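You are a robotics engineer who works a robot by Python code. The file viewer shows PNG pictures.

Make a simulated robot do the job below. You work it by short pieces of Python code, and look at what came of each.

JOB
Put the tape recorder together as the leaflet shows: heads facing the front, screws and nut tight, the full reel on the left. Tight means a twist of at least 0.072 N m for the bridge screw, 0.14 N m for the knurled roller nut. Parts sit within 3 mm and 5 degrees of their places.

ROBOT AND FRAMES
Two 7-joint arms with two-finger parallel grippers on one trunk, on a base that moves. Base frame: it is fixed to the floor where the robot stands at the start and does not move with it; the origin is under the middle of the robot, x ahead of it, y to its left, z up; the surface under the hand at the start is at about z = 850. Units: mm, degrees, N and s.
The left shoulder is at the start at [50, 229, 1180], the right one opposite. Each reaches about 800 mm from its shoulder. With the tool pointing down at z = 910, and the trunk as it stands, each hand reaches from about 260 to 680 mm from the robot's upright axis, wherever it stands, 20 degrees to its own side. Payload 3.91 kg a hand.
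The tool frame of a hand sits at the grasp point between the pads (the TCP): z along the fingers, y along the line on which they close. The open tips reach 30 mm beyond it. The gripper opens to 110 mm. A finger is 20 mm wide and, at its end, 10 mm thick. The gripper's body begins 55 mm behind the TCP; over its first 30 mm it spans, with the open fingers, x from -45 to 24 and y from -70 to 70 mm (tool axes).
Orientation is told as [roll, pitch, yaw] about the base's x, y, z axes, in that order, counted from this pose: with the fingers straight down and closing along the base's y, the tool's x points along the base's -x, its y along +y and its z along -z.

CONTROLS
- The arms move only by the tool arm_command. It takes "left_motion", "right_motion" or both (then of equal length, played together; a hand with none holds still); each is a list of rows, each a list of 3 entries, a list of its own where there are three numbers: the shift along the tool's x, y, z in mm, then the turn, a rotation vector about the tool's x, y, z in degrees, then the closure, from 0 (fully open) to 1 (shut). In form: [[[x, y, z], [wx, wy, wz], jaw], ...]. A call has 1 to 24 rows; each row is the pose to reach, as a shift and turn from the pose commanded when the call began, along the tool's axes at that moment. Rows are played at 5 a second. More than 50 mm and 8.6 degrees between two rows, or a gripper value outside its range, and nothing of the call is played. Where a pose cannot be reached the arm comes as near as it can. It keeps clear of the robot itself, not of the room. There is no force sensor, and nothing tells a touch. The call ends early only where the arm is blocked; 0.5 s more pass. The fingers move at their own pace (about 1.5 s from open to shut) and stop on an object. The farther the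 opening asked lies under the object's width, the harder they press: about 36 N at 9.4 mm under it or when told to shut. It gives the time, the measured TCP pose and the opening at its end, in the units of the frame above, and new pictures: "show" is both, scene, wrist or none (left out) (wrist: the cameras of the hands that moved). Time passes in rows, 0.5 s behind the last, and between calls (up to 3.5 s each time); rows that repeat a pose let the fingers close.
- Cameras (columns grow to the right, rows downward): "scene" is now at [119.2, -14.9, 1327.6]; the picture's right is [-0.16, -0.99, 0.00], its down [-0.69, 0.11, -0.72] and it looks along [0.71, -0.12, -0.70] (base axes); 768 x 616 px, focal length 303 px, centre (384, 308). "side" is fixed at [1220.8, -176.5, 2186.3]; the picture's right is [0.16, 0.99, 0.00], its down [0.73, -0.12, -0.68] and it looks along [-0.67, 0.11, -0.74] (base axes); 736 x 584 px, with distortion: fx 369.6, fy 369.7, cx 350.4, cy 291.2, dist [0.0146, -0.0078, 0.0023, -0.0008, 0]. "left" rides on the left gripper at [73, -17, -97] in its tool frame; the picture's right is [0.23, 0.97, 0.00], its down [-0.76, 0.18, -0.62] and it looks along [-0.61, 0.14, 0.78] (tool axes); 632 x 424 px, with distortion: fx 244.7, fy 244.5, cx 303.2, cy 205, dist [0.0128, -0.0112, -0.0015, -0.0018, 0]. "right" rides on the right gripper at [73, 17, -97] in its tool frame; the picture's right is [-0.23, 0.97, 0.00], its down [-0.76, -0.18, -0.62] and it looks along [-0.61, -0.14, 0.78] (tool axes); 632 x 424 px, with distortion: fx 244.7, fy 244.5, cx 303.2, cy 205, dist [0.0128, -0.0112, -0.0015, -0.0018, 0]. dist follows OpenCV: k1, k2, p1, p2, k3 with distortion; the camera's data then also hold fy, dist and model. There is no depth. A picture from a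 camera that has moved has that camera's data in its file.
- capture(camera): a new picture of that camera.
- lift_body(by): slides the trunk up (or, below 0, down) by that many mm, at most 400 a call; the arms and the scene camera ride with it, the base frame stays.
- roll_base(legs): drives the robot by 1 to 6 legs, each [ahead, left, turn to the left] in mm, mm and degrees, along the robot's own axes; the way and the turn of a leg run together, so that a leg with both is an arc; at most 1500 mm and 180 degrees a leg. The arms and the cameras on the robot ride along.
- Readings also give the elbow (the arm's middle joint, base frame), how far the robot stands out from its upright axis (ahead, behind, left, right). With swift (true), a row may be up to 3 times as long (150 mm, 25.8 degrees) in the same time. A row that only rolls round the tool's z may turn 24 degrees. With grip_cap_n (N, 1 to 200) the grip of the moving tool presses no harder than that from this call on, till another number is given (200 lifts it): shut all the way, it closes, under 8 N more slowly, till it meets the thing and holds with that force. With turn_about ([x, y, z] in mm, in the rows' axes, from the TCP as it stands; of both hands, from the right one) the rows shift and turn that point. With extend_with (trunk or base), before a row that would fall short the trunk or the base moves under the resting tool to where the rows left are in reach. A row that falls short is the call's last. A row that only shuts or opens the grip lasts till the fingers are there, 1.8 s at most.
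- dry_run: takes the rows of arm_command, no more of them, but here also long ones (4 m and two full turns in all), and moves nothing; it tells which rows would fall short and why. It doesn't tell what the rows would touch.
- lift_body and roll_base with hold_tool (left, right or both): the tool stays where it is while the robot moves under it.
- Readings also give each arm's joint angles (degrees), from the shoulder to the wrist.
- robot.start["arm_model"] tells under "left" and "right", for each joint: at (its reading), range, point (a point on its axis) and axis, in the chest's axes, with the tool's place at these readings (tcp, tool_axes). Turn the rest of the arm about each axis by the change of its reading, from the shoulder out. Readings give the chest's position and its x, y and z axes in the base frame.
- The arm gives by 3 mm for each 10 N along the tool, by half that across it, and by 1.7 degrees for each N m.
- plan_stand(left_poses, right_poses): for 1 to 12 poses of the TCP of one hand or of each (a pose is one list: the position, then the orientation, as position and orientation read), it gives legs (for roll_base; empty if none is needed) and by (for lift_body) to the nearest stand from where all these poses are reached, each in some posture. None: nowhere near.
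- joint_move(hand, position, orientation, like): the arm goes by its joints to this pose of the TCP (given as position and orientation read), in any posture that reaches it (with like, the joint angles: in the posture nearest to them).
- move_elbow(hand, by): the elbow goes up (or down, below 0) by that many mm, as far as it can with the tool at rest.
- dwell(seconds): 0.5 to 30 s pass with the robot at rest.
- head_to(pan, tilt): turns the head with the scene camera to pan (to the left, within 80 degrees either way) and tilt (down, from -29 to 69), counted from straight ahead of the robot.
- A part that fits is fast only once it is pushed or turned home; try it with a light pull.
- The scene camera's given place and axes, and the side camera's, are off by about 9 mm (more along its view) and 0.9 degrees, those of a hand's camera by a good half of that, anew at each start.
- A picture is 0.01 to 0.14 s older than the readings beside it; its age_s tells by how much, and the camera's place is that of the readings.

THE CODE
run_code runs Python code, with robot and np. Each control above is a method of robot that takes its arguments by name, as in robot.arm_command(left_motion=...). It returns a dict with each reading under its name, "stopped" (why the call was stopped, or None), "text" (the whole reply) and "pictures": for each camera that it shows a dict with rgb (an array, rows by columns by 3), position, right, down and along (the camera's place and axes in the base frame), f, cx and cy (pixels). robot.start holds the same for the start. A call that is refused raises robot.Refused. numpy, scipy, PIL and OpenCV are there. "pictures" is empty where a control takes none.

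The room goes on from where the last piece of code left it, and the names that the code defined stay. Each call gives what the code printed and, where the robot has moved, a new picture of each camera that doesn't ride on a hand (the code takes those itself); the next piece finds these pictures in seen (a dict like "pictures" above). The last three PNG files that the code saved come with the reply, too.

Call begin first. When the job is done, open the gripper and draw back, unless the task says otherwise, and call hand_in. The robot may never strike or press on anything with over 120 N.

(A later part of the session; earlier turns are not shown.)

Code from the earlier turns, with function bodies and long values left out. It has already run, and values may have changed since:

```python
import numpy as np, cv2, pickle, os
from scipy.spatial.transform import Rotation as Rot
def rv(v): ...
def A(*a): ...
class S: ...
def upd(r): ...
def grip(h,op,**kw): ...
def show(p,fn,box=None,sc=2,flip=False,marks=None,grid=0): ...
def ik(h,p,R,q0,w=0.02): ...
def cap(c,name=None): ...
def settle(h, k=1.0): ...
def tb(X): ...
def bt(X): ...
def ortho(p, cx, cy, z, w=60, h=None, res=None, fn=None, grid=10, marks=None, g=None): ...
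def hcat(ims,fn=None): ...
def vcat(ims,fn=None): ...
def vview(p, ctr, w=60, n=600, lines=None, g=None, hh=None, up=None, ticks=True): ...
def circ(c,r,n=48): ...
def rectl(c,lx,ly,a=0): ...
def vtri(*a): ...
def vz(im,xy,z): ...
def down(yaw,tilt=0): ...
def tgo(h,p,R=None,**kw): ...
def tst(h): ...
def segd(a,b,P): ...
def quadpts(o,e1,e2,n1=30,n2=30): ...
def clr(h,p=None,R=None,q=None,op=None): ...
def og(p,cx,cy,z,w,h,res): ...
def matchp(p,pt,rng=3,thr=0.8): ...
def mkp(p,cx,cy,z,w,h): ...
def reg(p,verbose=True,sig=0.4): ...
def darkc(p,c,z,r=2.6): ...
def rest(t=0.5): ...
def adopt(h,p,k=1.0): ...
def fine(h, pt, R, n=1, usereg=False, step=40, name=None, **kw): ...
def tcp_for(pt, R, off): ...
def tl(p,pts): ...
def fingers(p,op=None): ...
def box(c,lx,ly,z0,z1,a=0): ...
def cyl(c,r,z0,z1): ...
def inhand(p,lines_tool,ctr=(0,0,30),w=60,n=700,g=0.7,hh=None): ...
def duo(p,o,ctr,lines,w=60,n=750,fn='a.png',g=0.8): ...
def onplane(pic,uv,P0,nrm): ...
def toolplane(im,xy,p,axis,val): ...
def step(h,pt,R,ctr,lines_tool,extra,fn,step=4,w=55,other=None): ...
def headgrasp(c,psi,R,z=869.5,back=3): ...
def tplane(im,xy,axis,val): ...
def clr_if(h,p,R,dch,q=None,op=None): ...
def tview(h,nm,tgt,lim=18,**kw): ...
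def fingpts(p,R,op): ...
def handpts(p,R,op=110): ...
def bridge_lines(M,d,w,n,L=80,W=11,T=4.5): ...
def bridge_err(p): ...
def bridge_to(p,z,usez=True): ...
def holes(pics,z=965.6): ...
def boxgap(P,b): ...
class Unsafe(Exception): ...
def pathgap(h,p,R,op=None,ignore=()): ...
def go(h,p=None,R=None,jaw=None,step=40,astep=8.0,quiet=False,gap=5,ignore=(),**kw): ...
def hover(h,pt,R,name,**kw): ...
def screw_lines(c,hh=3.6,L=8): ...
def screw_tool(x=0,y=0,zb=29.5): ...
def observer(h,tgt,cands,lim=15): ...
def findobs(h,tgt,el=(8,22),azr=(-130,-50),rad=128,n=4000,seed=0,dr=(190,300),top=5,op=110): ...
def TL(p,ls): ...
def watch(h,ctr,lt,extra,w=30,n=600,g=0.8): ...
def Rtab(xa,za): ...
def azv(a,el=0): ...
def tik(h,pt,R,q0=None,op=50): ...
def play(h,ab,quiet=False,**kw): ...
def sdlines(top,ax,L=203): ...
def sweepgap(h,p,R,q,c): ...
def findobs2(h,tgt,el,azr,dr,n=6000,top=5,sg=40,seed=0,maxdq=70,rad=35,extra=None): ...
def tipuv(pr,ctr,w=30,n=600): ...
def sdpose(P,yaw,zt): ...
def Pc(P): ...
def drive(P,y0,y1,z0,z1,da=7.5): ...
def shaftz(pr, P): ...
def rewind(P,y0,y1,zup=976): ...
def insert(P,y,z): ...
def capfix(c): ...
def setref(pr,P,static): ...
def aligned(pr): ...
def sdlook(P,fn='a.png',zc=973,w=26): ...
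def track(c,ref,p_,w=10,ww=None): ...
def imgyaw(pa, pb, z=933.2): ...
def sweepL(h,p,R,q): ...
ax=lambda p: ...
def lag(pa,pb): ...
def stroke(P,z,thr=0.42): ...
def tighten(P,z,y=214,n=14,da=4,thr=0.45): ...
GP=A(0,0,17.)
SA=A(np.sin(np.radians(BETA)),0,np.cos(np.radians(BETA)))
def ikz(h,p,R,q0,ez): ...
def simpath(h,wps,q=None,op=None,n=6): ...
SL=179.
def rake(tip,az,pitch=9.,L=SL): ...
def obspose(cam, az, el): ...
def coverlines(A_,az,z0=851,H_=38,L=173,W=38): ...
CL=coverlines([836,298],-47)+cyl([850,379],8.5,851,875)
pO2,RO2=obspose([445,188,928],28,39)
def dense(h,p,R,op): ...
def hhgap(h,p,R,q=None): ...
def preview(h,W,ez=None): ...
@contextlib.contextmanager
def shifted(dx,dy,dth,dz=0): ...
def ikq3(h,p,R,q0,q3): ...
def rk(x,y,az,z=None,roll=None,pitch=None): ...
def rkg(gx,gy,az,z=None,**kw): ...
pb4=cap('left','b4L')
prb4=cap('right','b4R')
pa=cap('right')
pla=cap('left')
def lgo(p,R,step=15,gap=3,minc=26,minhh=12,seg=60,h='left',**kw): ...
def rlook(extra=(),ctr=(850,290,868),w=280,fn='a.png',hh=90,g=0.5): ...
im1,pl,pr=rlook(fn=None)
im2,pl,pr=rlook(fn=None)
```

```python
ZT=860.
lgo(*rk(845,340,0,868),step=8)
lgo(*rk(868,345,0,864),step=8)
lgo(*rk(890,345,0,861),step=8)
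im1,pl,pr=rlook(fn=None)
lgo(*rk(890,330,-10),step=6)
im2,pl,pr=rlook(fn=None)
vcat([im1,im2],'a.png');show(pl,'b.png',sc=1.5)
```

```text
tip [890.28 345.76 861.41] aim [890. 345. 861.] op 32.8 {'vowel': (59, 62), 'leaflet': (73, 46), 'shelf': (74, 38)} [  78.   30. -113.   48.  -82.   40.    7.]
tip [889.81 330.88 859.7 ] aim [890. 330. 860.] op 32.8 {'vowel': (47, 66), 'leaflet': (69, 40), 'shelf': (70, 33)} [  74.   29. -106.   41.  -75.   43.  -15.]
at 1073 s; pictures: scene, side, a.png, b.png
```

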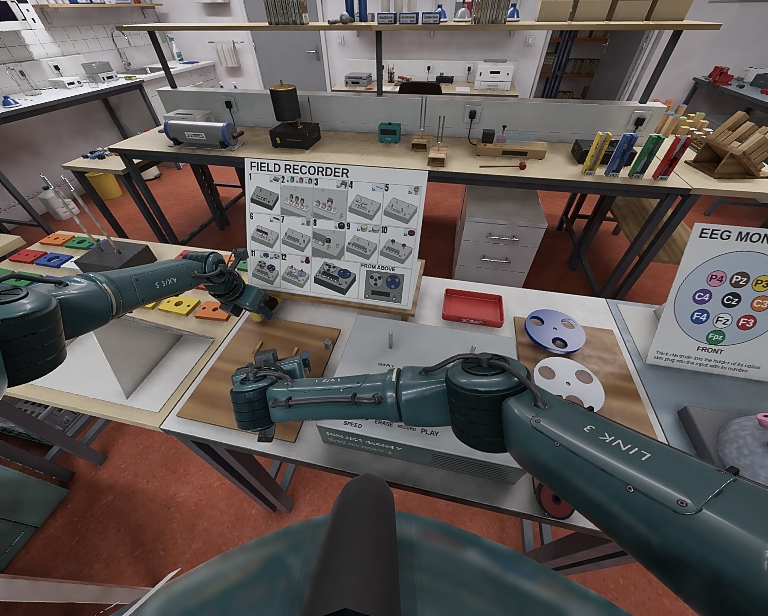

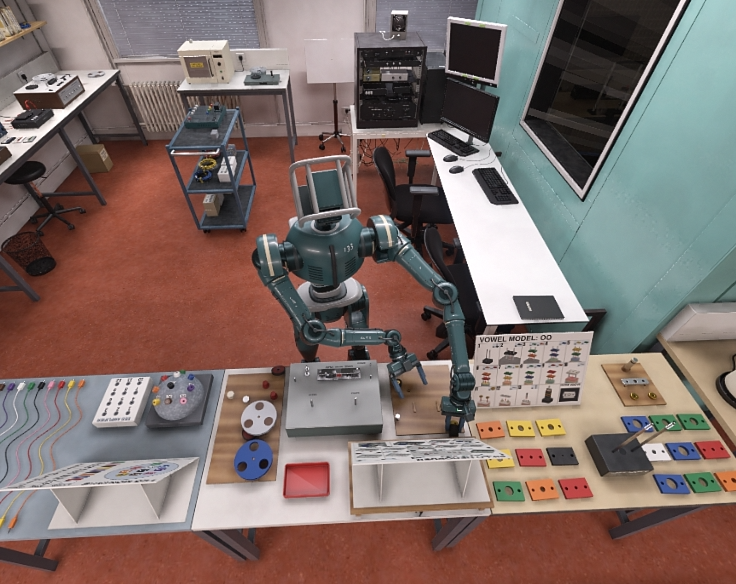

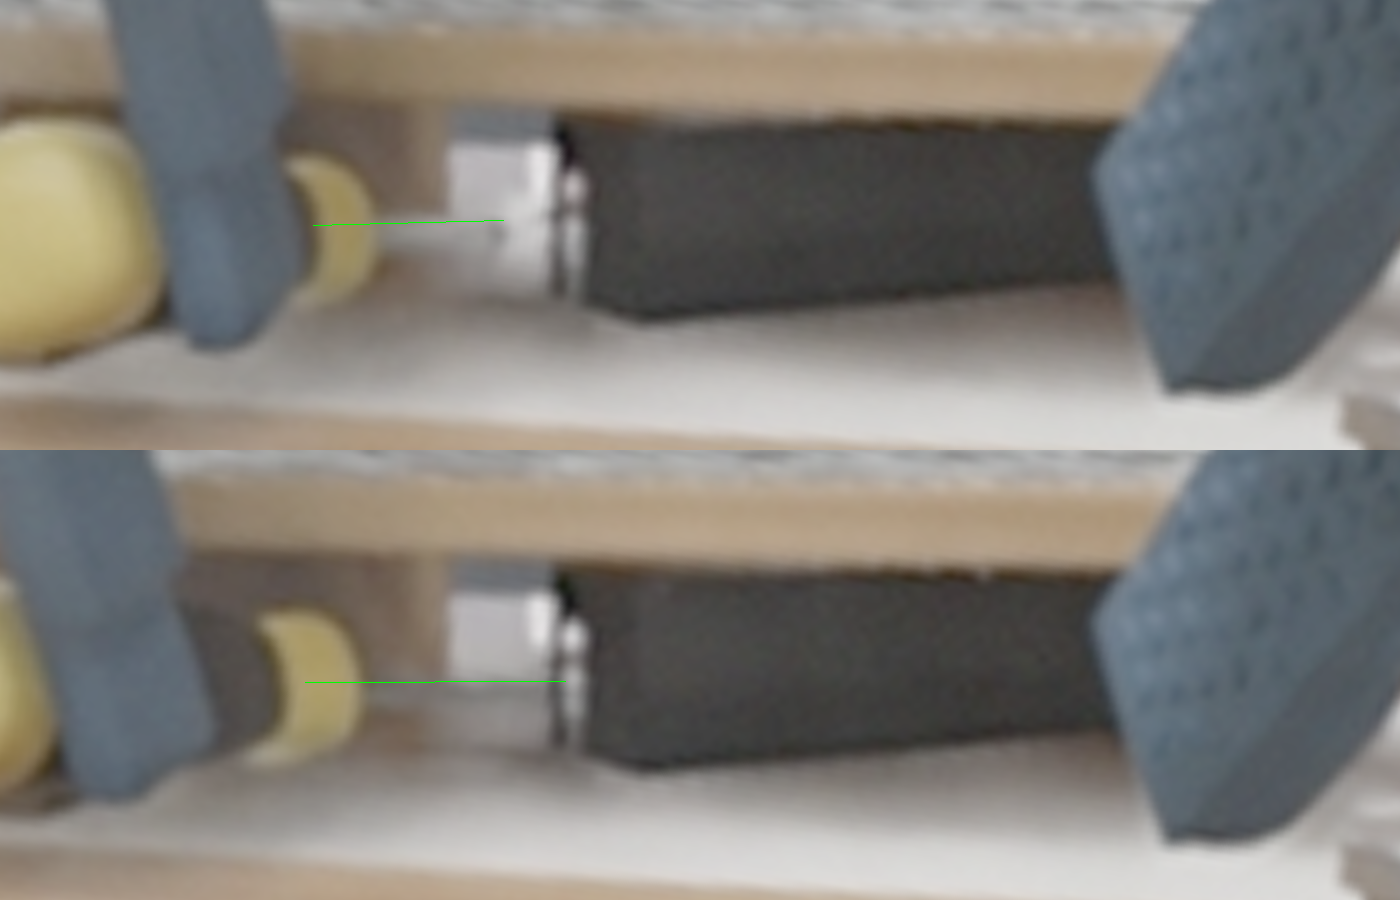

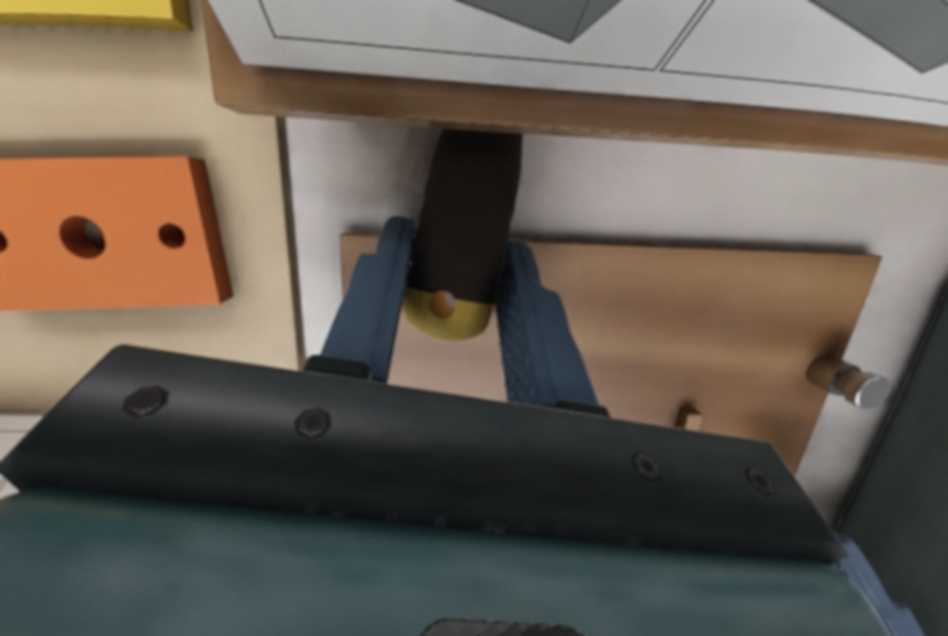

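```python
def simcover(path,c0,th0,mu,c=52.,rD=A(-86.5,19.5),rad=3.5):
    c_=np.array(c0,float);th=np.radians(th0);out=[]
    for (a,b) in zip(path[:-1],path[1:]):
        a=np.array(a,float);b=np.array(b,float);n=int(max(np.linalg.norm(b[:2]-a[:2]),abs(b[2]-a[2])*2)/0.3)+1;prev=a
        for i in range(1,n+1):
            s=a+(b-a)*i/n;t=azv(s[2])[:2];nr=A(t[1],-t[0]);R2=np.array([[np.cos(th),-np.sin(th)],[np.sin(th),np.cos(th)]]);r=R2@rD;D=c_+r
            pen=rad-(D-s[:2])@nr;al=(s[:2]-D)@t
            if pen>0 and al>0 and pen<8:
                tp=azv(prev[2])[:2];vp=(s[:2]-t*al)-(prev[:2]-tp*al);vp=vp+nr*(pen-vp@nr)
                rp=A(-r[1],r[0]);M=np.eye(2)+np.outer(rp,rp)/c**2;f=np.linalg.solve(M,vp)
                if abs(f@t)>mu*(f@nr):
                    f=nr+mu*np.sign(f@t)*t;f*=pen/((M@f)@nr)
                c_+=f;th+=(rp@f)/c**2
            prev=s
        R2=np.array([[np.cos(th),-np.sin(th)],[np.sin(th),np.cos(th)]]);tipb=R2.T@(s[:2]-c_)
        out.append(f"D{(c_+R2@rD).round()} th {np.degrees(th):.0f} al {al:.0f} tipY {tipb[1]:.0f} C{(c_+R2@A(86.5,19.5)).round()}")
    return out
path=[(890,330,-10),(874,298,-16),(852,262,-24),(835,222,-33),(818,182,-43),(796,150,-52),(772,122,-58)]
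for mu in(0.3,0.6,1.0):
    print(mu);print('\n'.join(simcover(path,(909,247.5),-47,mu)))
preview('left',[rk(*p_) for p_ in path[1:]])
```

```text
0.3
D[850. 301.] th -35 al 24 tipY 31 C[992. 202.]
D[829. 268.] th -16 al 23 tipY 20 C[995. 219.]
D[814. 232.] th 3 al 23 tipY 9 C[987. 239.]
D[800. 194.] th 21 al 22 tipY 2 C[962. 255.]
D[781. 163.] th 33 al 20 tipY 0 C[927. 257.]
D[759. 137.] th 40 al 20 tipY -0 C[891. 248.]
0.6
D[852. 301.] th -36 al 22 tipY 30 C[993. 200.]
D[831. 267.] th -17 al 21 tipY 20 C[997. 217.]
D[816. 230.] th 2 al 21 tipY 10 C[989. 237.]
D[801. 193.] th 20 al 20 tipY 3 C[963. 253.]
D[781. 163.] th 32 al 20 tipY 0 C[928. 255.]
D[759. 136.] th 40 al 19 tipY 0 C[892. 247.]
1.0
D[852. 301.] th -36 al 22 tipY 30 C[993. 200.]
D[831. 267.] th -17 al 21 tipY 20 C[997. 217.]
D[816. 230.] th 2 al 21 tipY 10 C[989. 237.]
D[801. 193.] th 20 al 20 tipY 3 C[963. 253.]
D[781. 163.] th 32 al 20 tipY 0 C[928. 255.]
D[759. 136.] th 40 al 19 tipY 0 C[892. 247.]
[697. 349. 899.] [  75.   32. -106.   47.  -75.   43.  -18.] 0.0 {'vowel': (42, 66), 'leaflet': (79, 47), 'shelf': (79, 41)} hh 64 {'table': 9, 'boardL': 7, 'rests': 20, 'shelf': 7}
[684. 337. 899.] [  75.   35. -105.   52.  -75.   43.  -25.] 0.0 {'vowel': (37, 67), 'leaflet': (89, 56), 'shelf': (88, 50)} hh 47 {'table': 9, 'boardL': 6, 'rests': 9, 'shelf': 10}
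[681. 322. 899.] [  74.   34. -103.   52.  -73.   46.  -35.] 0.0 {'vowel': (40, 81), 'leaflet': (89, 55), 'shelf': (88, 50)} hh 40 {'table': 9, 'boardL': 6, 'rests': 7, 'shelf': 11}
[684. 307. 899.] [  73.   32. -101.   48.  -71.   50.  -48.] 0.0 {'vowel': (48, 101), 'leaflet': (83, 48), 'shelf': (83, 44)} hh 40 {'table': 9, 'boardL': 6, 'rests': 7, 'shelf': 15}
[683. 295. 899.] [ 72.  30. -99.  46. -69.  53. -58.] 0.0 {'vowel': (54, 114), 'leaflet': (80, 42), 'shelf': (80, 42)} hh 40 {'table': 9, 'boardL': 3, 'rests': 4, 'shelf': 20}
[675. 278. 899.] [ 72.  31. -99.  49. -69.  54. -61.] 0.0 {'vowel': (58, 124), 'leaflet': (85, 46), 'shelf': (84, 50)} hh 33 {'table': 9, 'boardL': 3, 'rests': 2}
at 1073 s; pictures: none, as the robot has not moved
```

```python
def hook(dx,dy,az,al=25):
    t=azv(az);return (dx+t[0]*al-t[1]*3.5,dy+t[1]*al+t[0]*3.5,az)
path=[(890,330,-10),hook(863,324,-19,30),hook(853,313,-26,29),hook(839,298,-35,28),hook(818,272,-44,27),hook(797,243,-52,26),hook(775,215,-58,26),hook(752,190,-62,26),hook(738,176,-63,26)]
for mu in(0.3,0.6,1.0):
    print(mu);print('\n'.join(simcover(path,(909,247.5),-47,mu)))
preview('left',[rk(*p_) for p_ in path[1:]])
```

```text
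0.3
D[864. 324.] th -47 al 29 tipY 36 C[982. 198.]
D[853. 313.] th -40 al 28 tipY 30 C[987. 202.]
D[839. 298.] th -30 al 28 tipY 20 C[989. 212.]
D[818. 272.] th -14 al 27 tipY 9 C[986. 231.]
D[798. 242.] th 3 al 25 tipY 1 C[971. 251.]
D[777. 212.] th 17 al 23 tipY -2 C[942. 264.]
D[754. 187.] th 28 al 23 tipY -3 C[907. 267.]
D[740. 173.] th 32 al 23 tipY -3 C[886. 265.]
0.6
D[864. 324.] th -47 al 29 tipY 36 C[982. 197.]
D[854. 313.] th -40 al 28 tipY 30 C[987. 202.]
D[839. 298.] th -30 al 28 tipY 20 C[989. 212.]
D[818. 272.] th -14 al 27 tipY 9 C[986. 231.]
D[797. 244.] th 2 al 27 tipY -0 C[969. 251.]
D[775. 215.] th 17 al 26 tipY -5 C[941. 264.]
D[752. 190.] th 27 al 26 tipY -7 C[906. 268.]
D[738. 176.] th 31 al 26 tipY -7 C[886. 266.]
1.0
D[864. 324.] th -47 al 29 tipY 36 C[983. 197.]
D[854. 313.] th -40 al 28 tipY 30 C[987. 202.]
D[839. 298.] th -30 al 27 tipY 21 C[989. 212.]
D[818. 272.] th -14 al 27 tipY 9 C[986. 231.]
D[797. 243.] th 2 al 26 tipY 0 C[970. 251.]
D[775. 215.] th 17 al 26 tipY -5 C[941. 264.]
D[752. 190.] th 27 al 26 tipY -6 C[907. 268.]
D[738. 176.] th 31 al 26 tipY -6 C[886. 266.]
[719. 377. 899.] [ 71.  22. -98.  21. -67.  51. -41.] 0.0 {'vowel': (54, 78), 'leaflet': (60, 25), 'shelf': (63, 18)} hh 91 {'table': 9, 'boardL': 10, 'shelf': 7}
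[715. 384. 899.] [ 70.  17. -94.   8. -63.  56. -57.] 1.5 {'vowel': (59, 76), 'leaflet': (62, 26), 'shelf': (65, 19)} hh 86 {'table': 9, 'boardL': 10, 'shelf': 7}
[713. 390. 899.] [ 70.  18. -92.   8. -63.  59. -68.] 9.8 {'vowel': (50, 69), 'leaflet': (69, 29), 'shelf': (71, 23)} hh 91 {'table': 9, 'boardL': 8, 'shelf': 7}
[708. 383. 899.] [ 70.  18. -91.   8. -63.  62. -77.] 11.2 {'vowel': (50, 67), 'leaflet': (72, 32), 'shelf': (74, 27)} hh 91 {'table': 9, 'boardL': 7, 'shelf': 7}
[703. 369. 899.] [ 70.  17. -90.   8. -64.  65. -84.] 9.9 {'vowel': (55, 69), 'leaflet': (72, 34), 'shelf': (74, 30)} hh 89 {'table': 9, 'boardL': 6, 'shelf': 11}
[694. 351. 899.] [ 70.  16. -90.   8. -64.  67. -88.] 3.0 {'vowel': (64, 75), 'leaflet': (70, 32), 'shelf': (72, 32)} hh 83 {'table': 9, 'boardL': 4, 'rests': 13, 'shelf': 13}
[681. 331. 899.] [ 70.  26. -92.  29. -66.  63. -80.] 0.0 {'vowel': (47, 81), 'leaflet': (77, 38), 'shelf': (77, 43)} hh 66 {'table': 9, 'boardL': 3, 'rests': 2}
[670. 318. 899.] [ 70.  31. -94.  40. -68.  60. -75.] 0.0 {'vowel': (39, 87), 'leaflet': (87, 48), 'shelf': (86, 53)} hh 53 {'table': 9, 'boardL': 3, 'rests': 2}
at 1073 s; pictures: none, as the robot has not moved
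```

```python
path=[(890,330,-10),hook(863,324,-12,29),hook(853,313,-17,28),hook(839,297,-24,27),hook(818,270,-34,26),hook(797,240,-44,25),hook(775,212,-53,25),hook(752,187,-59,25),hook(738,173,-61,25)]
print('\n'.join(simcover(path,(909,247.5),-47,0.5)))
preview('left',[rk(*p_) for p_ in path[1:]])
def cov(D,th,W=39):
    n=azv(th+90);return coverlines(A(D[0],D[1],0)[:2]-n[:2]*W,th,W=W)
ims=[]
for p_,(D,th) in zip(path[1:4],(((864,324),-47),((853,313),-40),((839,297),-30))):
    lgo(*rk(*p_),step=4);im,pl,pr=rlook(fn=None,extra=cov(D,th));ims.append(im)
vcat(ims,'a.png')
```

```text
D[864. 324.] th -47 al 28 tipY 38 C[982. 197.]
D[853. 313.] th -40 al 27 tipY 33 C[987. 202.]
D[839. 297.] th -29 al 27 tipY 26 C[990. 212.]
D[818. 270.] th -13 al 26 tipY 13 C[986. 231.]
D[797. 240.] th 4 al 25 tipY 4 C[970. 251.]
D[776. 211.] th 18 al 24 tipY -2 C[940. 264.]
D[753. 185.] th 28 al 23 tipY -3 C[906. 266.]
D[739. 171.] th 32 al 23 tipY -4 C[885. 264.]
[712. 360. 899.] [  74.   28. -105.   38.  -73.   44.  -19.] 0.0 {'vowel': (50, 72), 'leaflet': (66, 35), 'shelf': (68, 28)} hh 82 {'table': 9, 'boardL': 10, 'shelf': 7}
[705. 362. 899.] [  73.   30. -103.   39.  -72.   45.  -26.] 0.0 {'vowel': (41, 72), 'leaflet': (72, 39), 'shelf': (73, 32)} hh 74 {'table': 9, 'boardL': 7, 'shelf': 7}
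[697. 364. 899.] [  72.   31. -101.   40.  -70.   47.  -36.] 0.0 {'vowel': (33, 68), 'leaflet': (77, 43), 'shelf': (77, 37)} hh 67 {'table': 9, 'boardL': 7, 'shelf': 10}
[689. 361. 899.] [ 72.  32. -99.  39. -68.  51. -49.] 0.0 {'vowel': (27, 69), 'leaflet': (82, 47), 'shelf': (81, 41)} hh 64 {'table': 9, 'boardL': 6, 'rests': 16, 'shelf': 11}
[685. 353. 899.] [ 71.  30. -97.  36. -66.  55. -61.] 0.0 {'vowel': (30, 73), 'leaflet': (81, 46), 'shelf': (81, 42)} hh 65 {'table': 9, 'boardL': 6, 'rests': 8, 'shelf': 12}
[682. 341. 899.] [ 71.  29. -95.  34. -65.  58. -70.] 0.0 {'vowel': (37, 79), 'leaflet': (80, 42), 'shelf': (80, 43)} hh 66 {'table': 9, 'boardL': 3, 'rests': 3}
[673. 325. 899.] [ 71.  30. -96.  39. -66.  59. -72.] 0.0 {'vowel': (38, 85), 'leaflet': (86, 46), 'shelf': (85, 51)} hh 56 {'table': 9, 'boardL': 3, 'rests': 2}
[664. 313. 899.] [ 71.  33. -97.  46. -67.  57. -70.] 0.0 {'vowel': (36, 89), 'leaflet': (92, 53), 'shelf': (91, 57)} hh 47 {'table': 9, 'boardL': 3, 'rests': 2}
tip [892.02 322.   859.63] aim [892.09 321.39 860.  ] op 32.8 {'vowel': (51, 72), 'leaflet': (66, 35), 'shelf': (68, 28)} [  74.   28. -105.   38.  -74.   44.  -19.]
tip [881.54 308.83 860.77] aim [880.8  308.16 860.  ] op 32.8 {'vowel': (40, 71), 'leaflet': (72, 39), 'shelf': (72, 33)} [  73.   30. -103.   39.  -72.   45.  -26.]
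tip [865.28 289.7  860.  ] aim [865.09 289.22 860.  ] op 32.8 {'vowel': (33, 68), 'leaflet': (77, 43), 'shelf': (77, 37)} [  72.   31. -101.   39.  -70.   47.  -36.]
at 1077 s; pictures: scene, side, a.png
```

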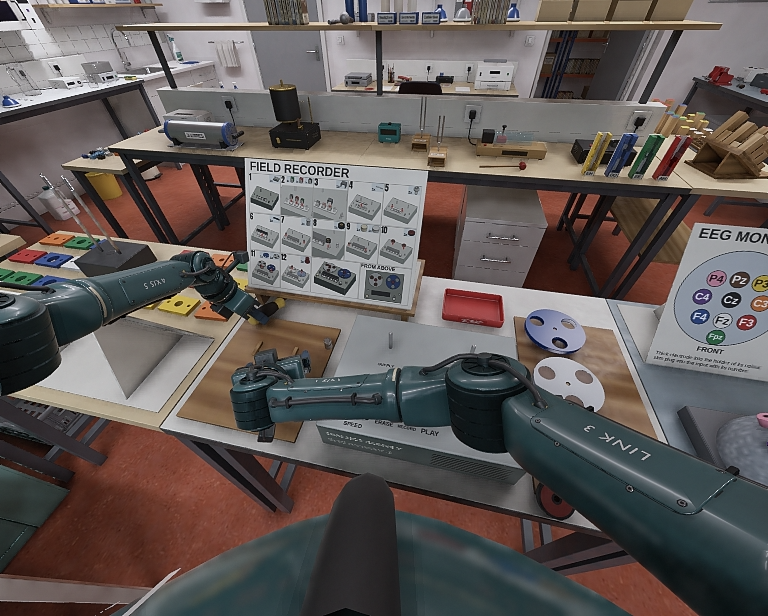

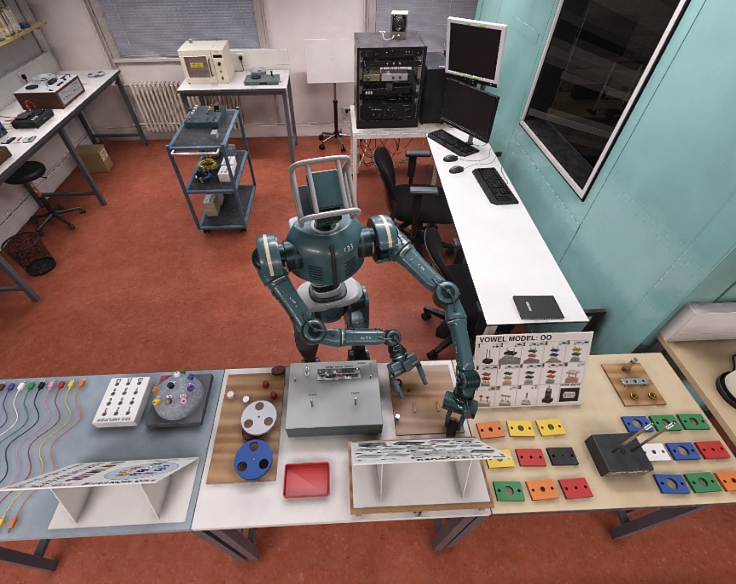

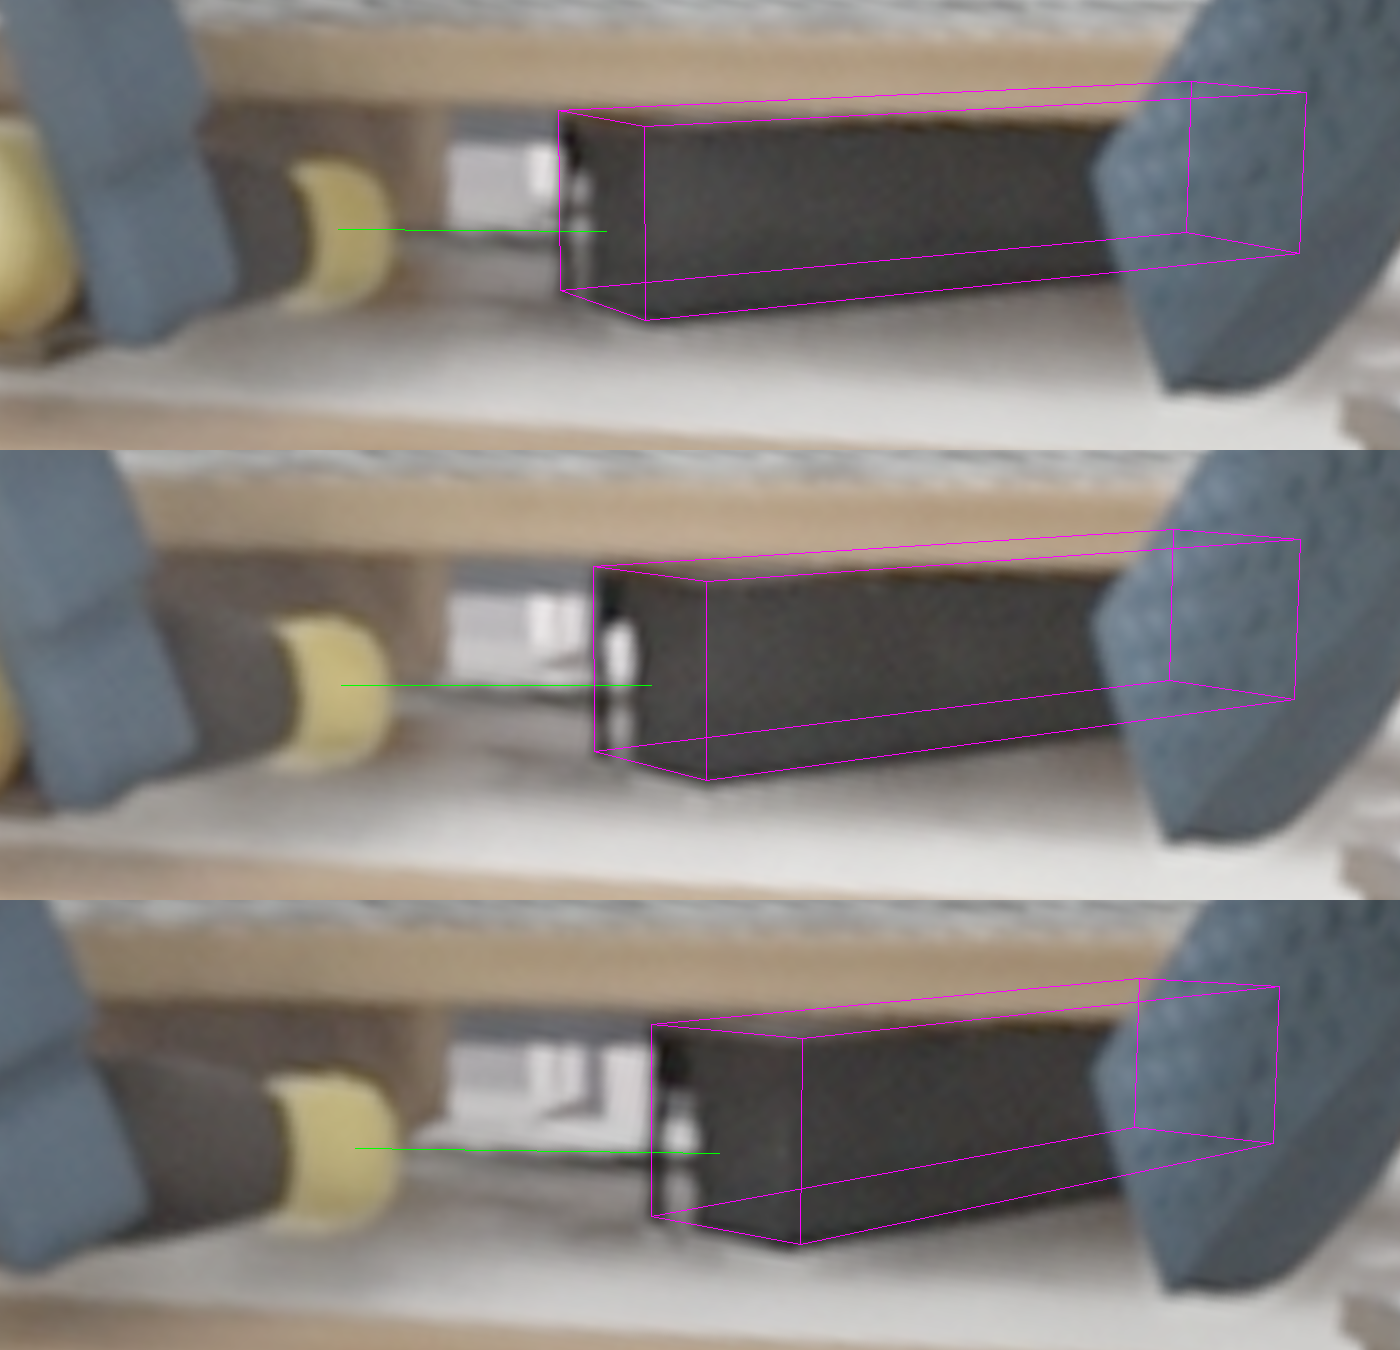

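```python
ims=[]
for p_,(D,th) in zip(path[4:7],(((818,270),-24),((797,240),-10),((776,212),3))):
    lgo(*rk(*p_,z=860.5),step=4,minc=24);im,pl,pr=rlook(fn=None,extra=cov(D,th),ctr=(820,240,868));ims.append(im)
vcat(ims,'a.png');show(pl,'b.png',sc=1.5)
```

```text
tip [841.22 257.42 860.66] aim [841.51 258.36 860.5 ] op 32.8 {'vowel': (27, 68), 'leaflet': (82, 47), 'shelf': (81, 41)} [ 71.  32. -98.  39. -68.  51. -48.]
tip [817.81 225.51 860.28] aim [817.41 225.15 860.5 ] op 32.8 {'vowel': (30, 74), 'leaflet': (81, 46), 'shelf': (81, 42)} [ 71.  30. -96.  36. -67.  55. -60.]
tip [793.84 194.91 860.41] aim [792.84 194.14 860.5 ] op 32.8 {'vowel': (37, 80), 'leaflet': (80, 41), 'shelf': (80, 42)} [ 70.  29. -95.  34. -66.  59. -70.]
at 1082 s; pictures: scene, side, a.png, b.png
```

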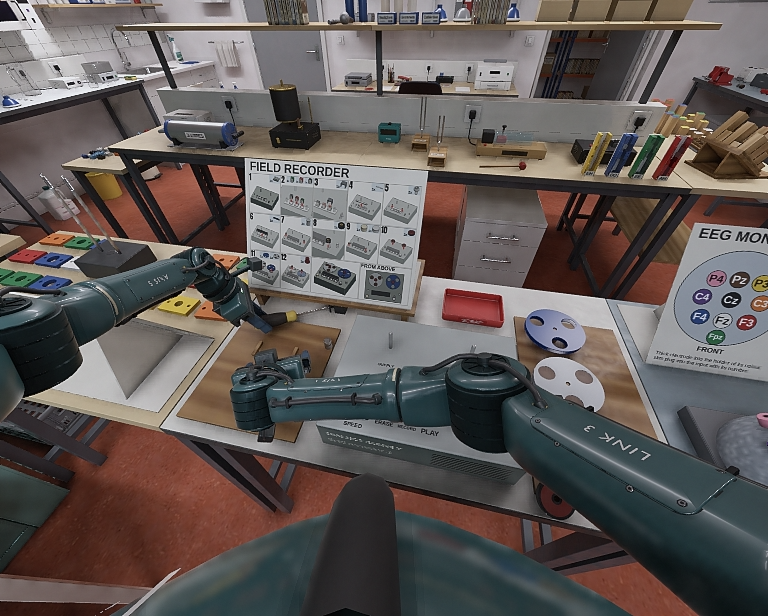

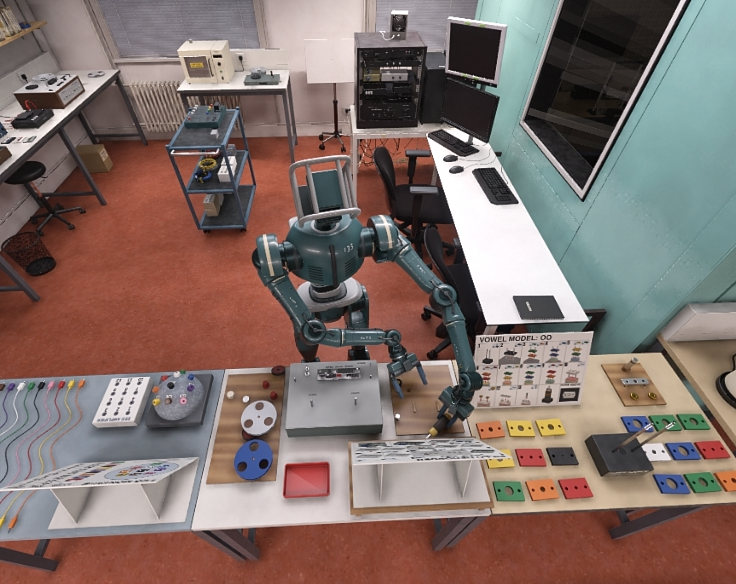

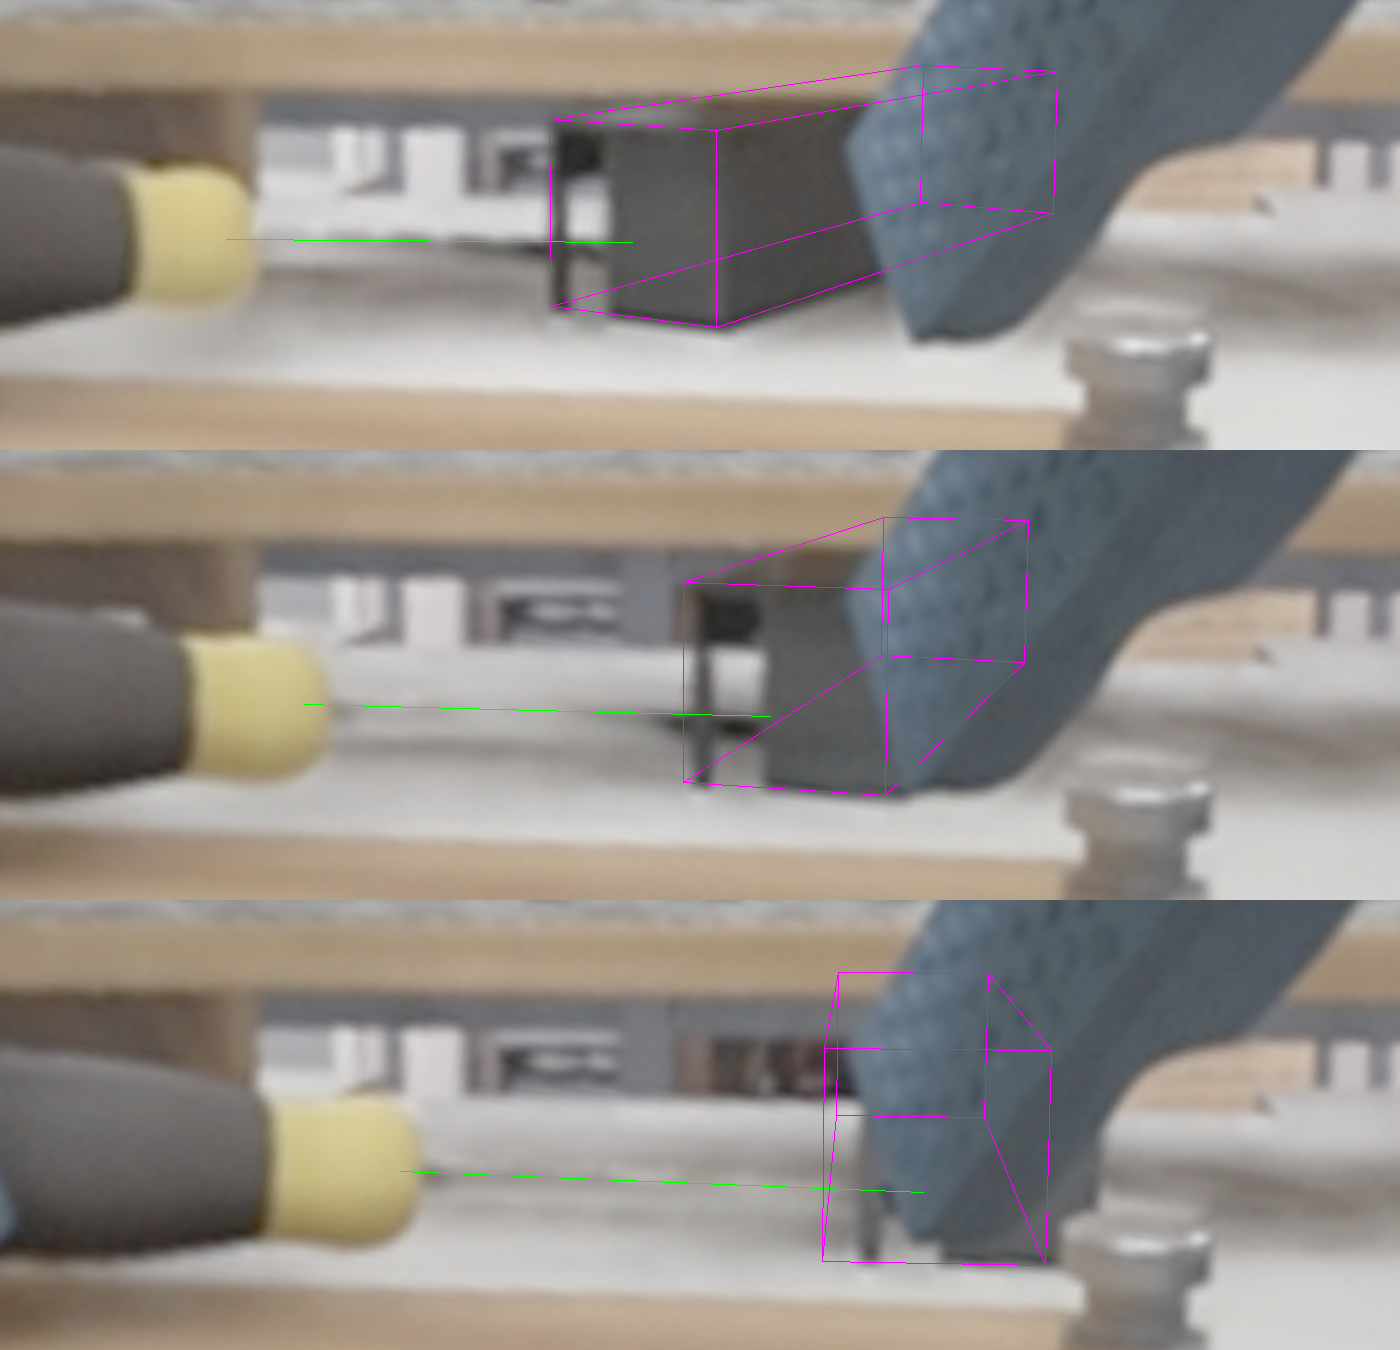

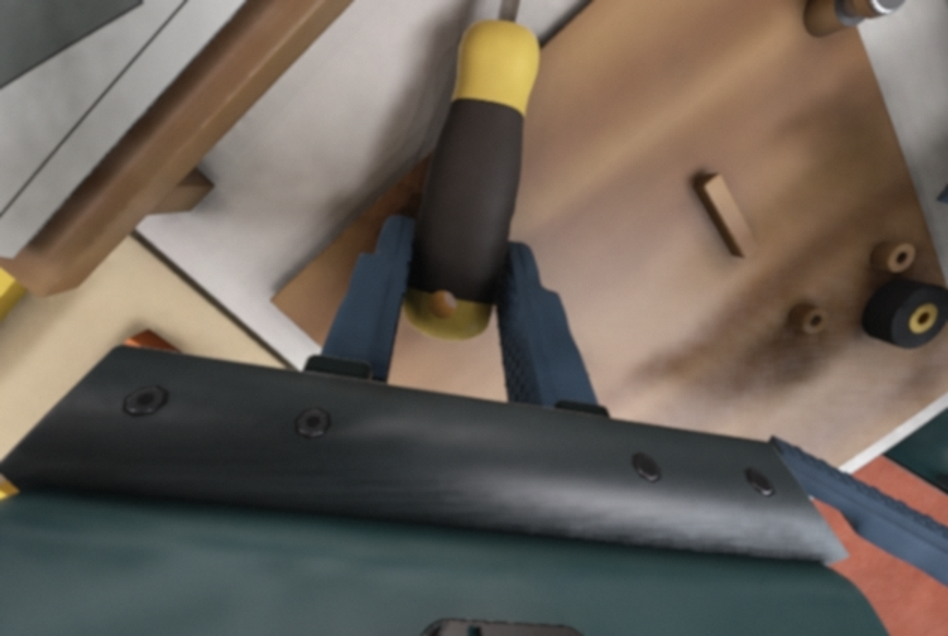

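```python
grip('right',0,quiet=True)
lgo(*rk(*hook(779,206,-55,30),z=860.5),step=4,minc=24);im1,pl,pr=rlook(fn=None,extra=cov((780,205),5),ctr=(790,190,868),w=220,hh=80)
lgo(*rk(*hook(762,193,-60,29),z=860.5,pitch=8.5),step=4,minc=24);im2,pl,pr=rlook(fn=None,extra=cov((763,191),12),ctr=(790,190,868),w=220,hh=80)
vcat([im1,im2],'a.png');s=cap('scene');show(s,'b.png',box=(220,260,400,380),sc=6)
```

```text
tip [799.84 183.28 860.75] aim [799.07 183.43 860.5 ] op 32.8 {'vowel': (55, 90), 'leaflet': (70, 32), 'shelf': (71, 31)} [ 70.  24. -94.  26. -65.  61. -75.]
tip [779.3  169.72 860.04] aim [779.53 169.64 860.5 ] op 32.8 {'vowel': (55, 90), 'leaflet': (74, 34), 'shelf': (75, 36)} [ 71.  25. -94.  28. -66.  63. -77.]
at 1088 s; pictures: scene, side, a.png, b.png
```

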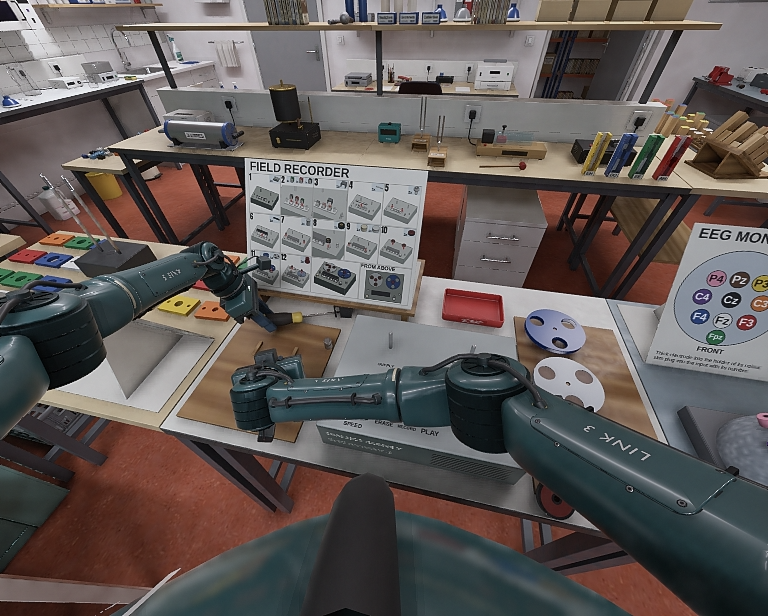

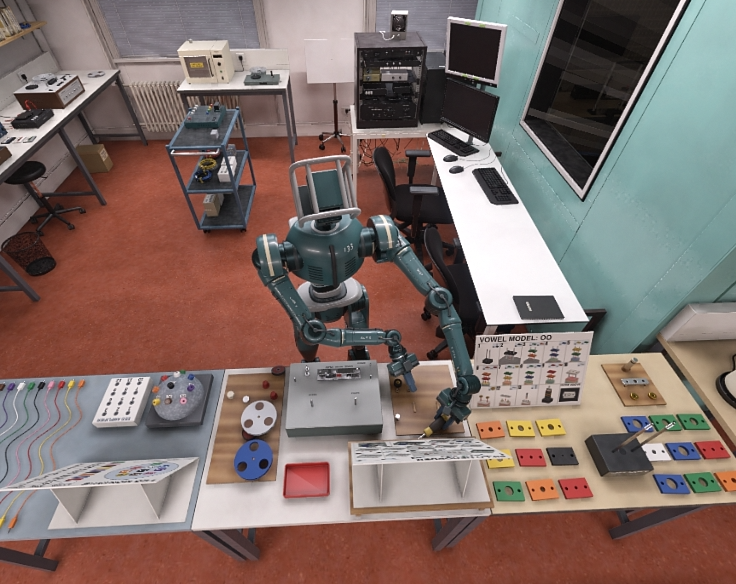

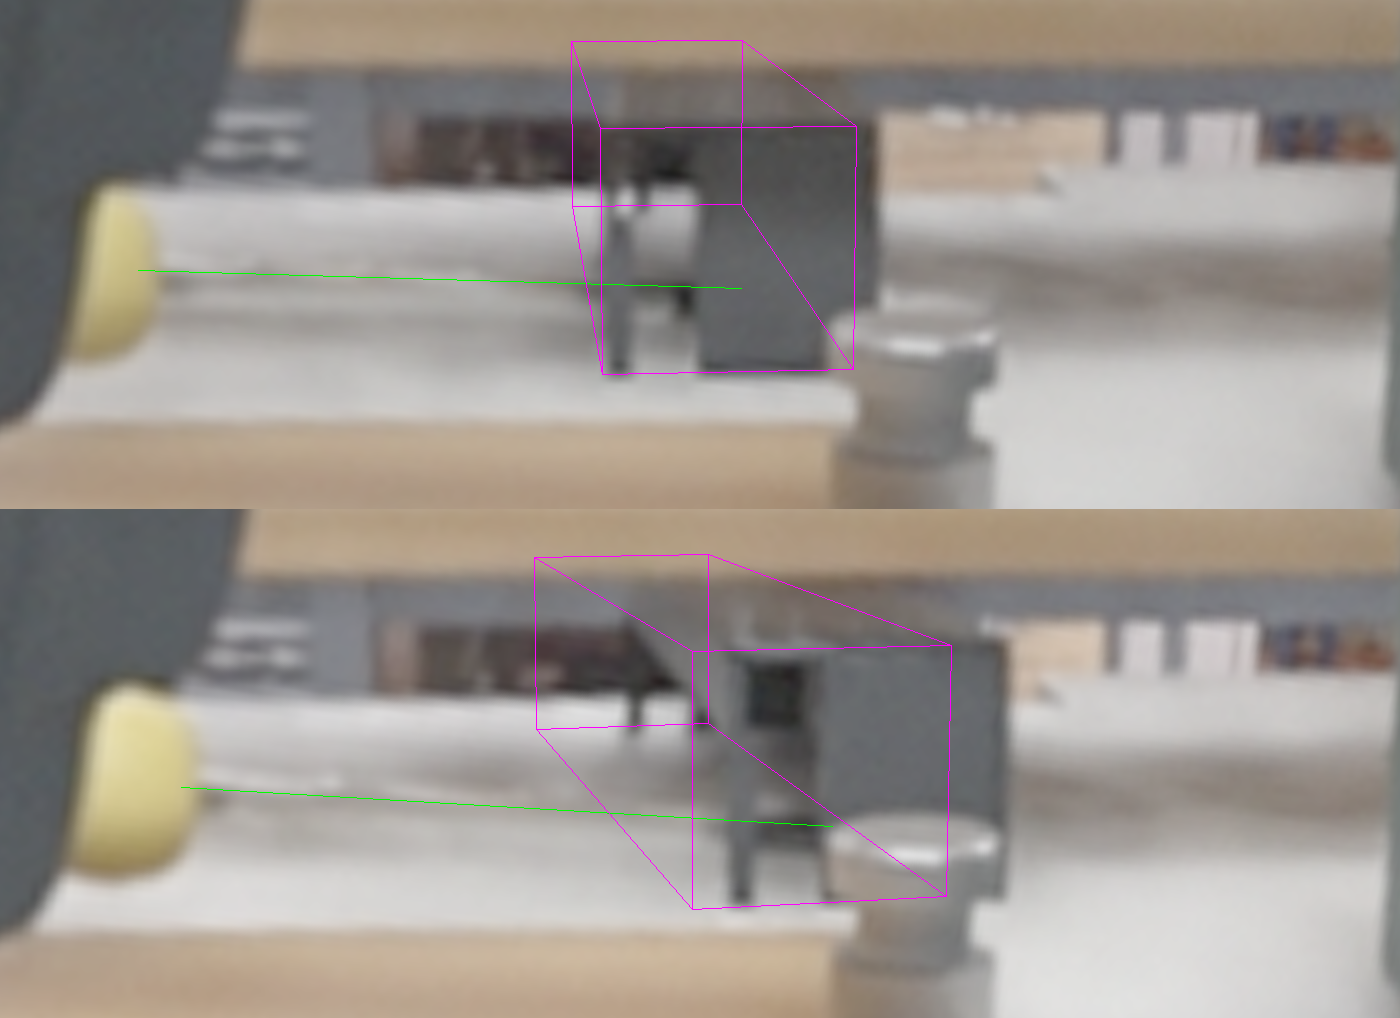

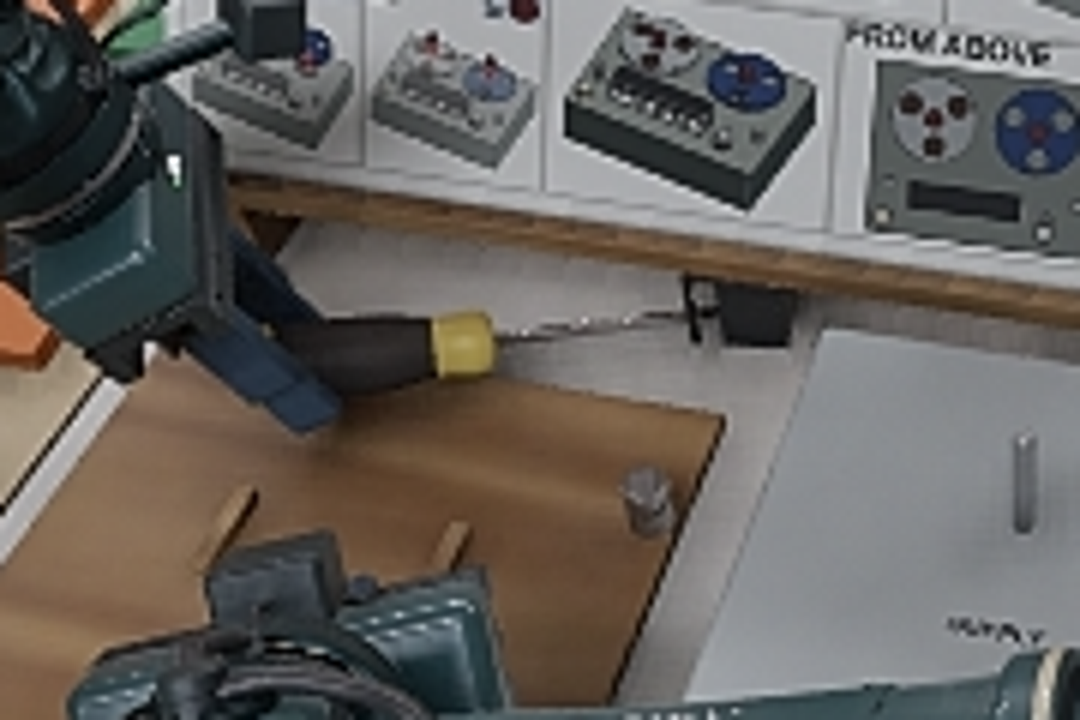

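```python
ims=[]
for D,az in(((750,180),-65),((734,173),-68)):
    lgo(*rk(*hook(*D,az,28),z=860.5,pitch=9.5),step=4,minc=24);im,pl,pr=rlook(fn=None,extra=cov(D,12,42),ctr=(760,170,868),w=180,hh=70,g=0.6);ims.append(im)
vcat(ims,'a.png');s=cap('scene');show(s,'b.png',box=(220,260,400,380),sc=6)
```

```text
tip [764.46 156.01 859.97] aim [765.01 156.1  860.5 ] op 32.8 {'vowel': (65, 96), 'leaflet': (72, 32), 'shelf': (75, 35)} [ 71.  22. -94.  26. -67.  65. -82.]
tip [747.3  148.23 860.07] aim [747.73 148.35 860.5 ] op 32.8 {'vowel': (58, 94), 'leaflet': (78, 39), 'shelf': (80, 44)} [ 72.  26. -95.  32. -67.  65. -82.]
at 1091 s; pictures: scene, side, a.png, b.png
```

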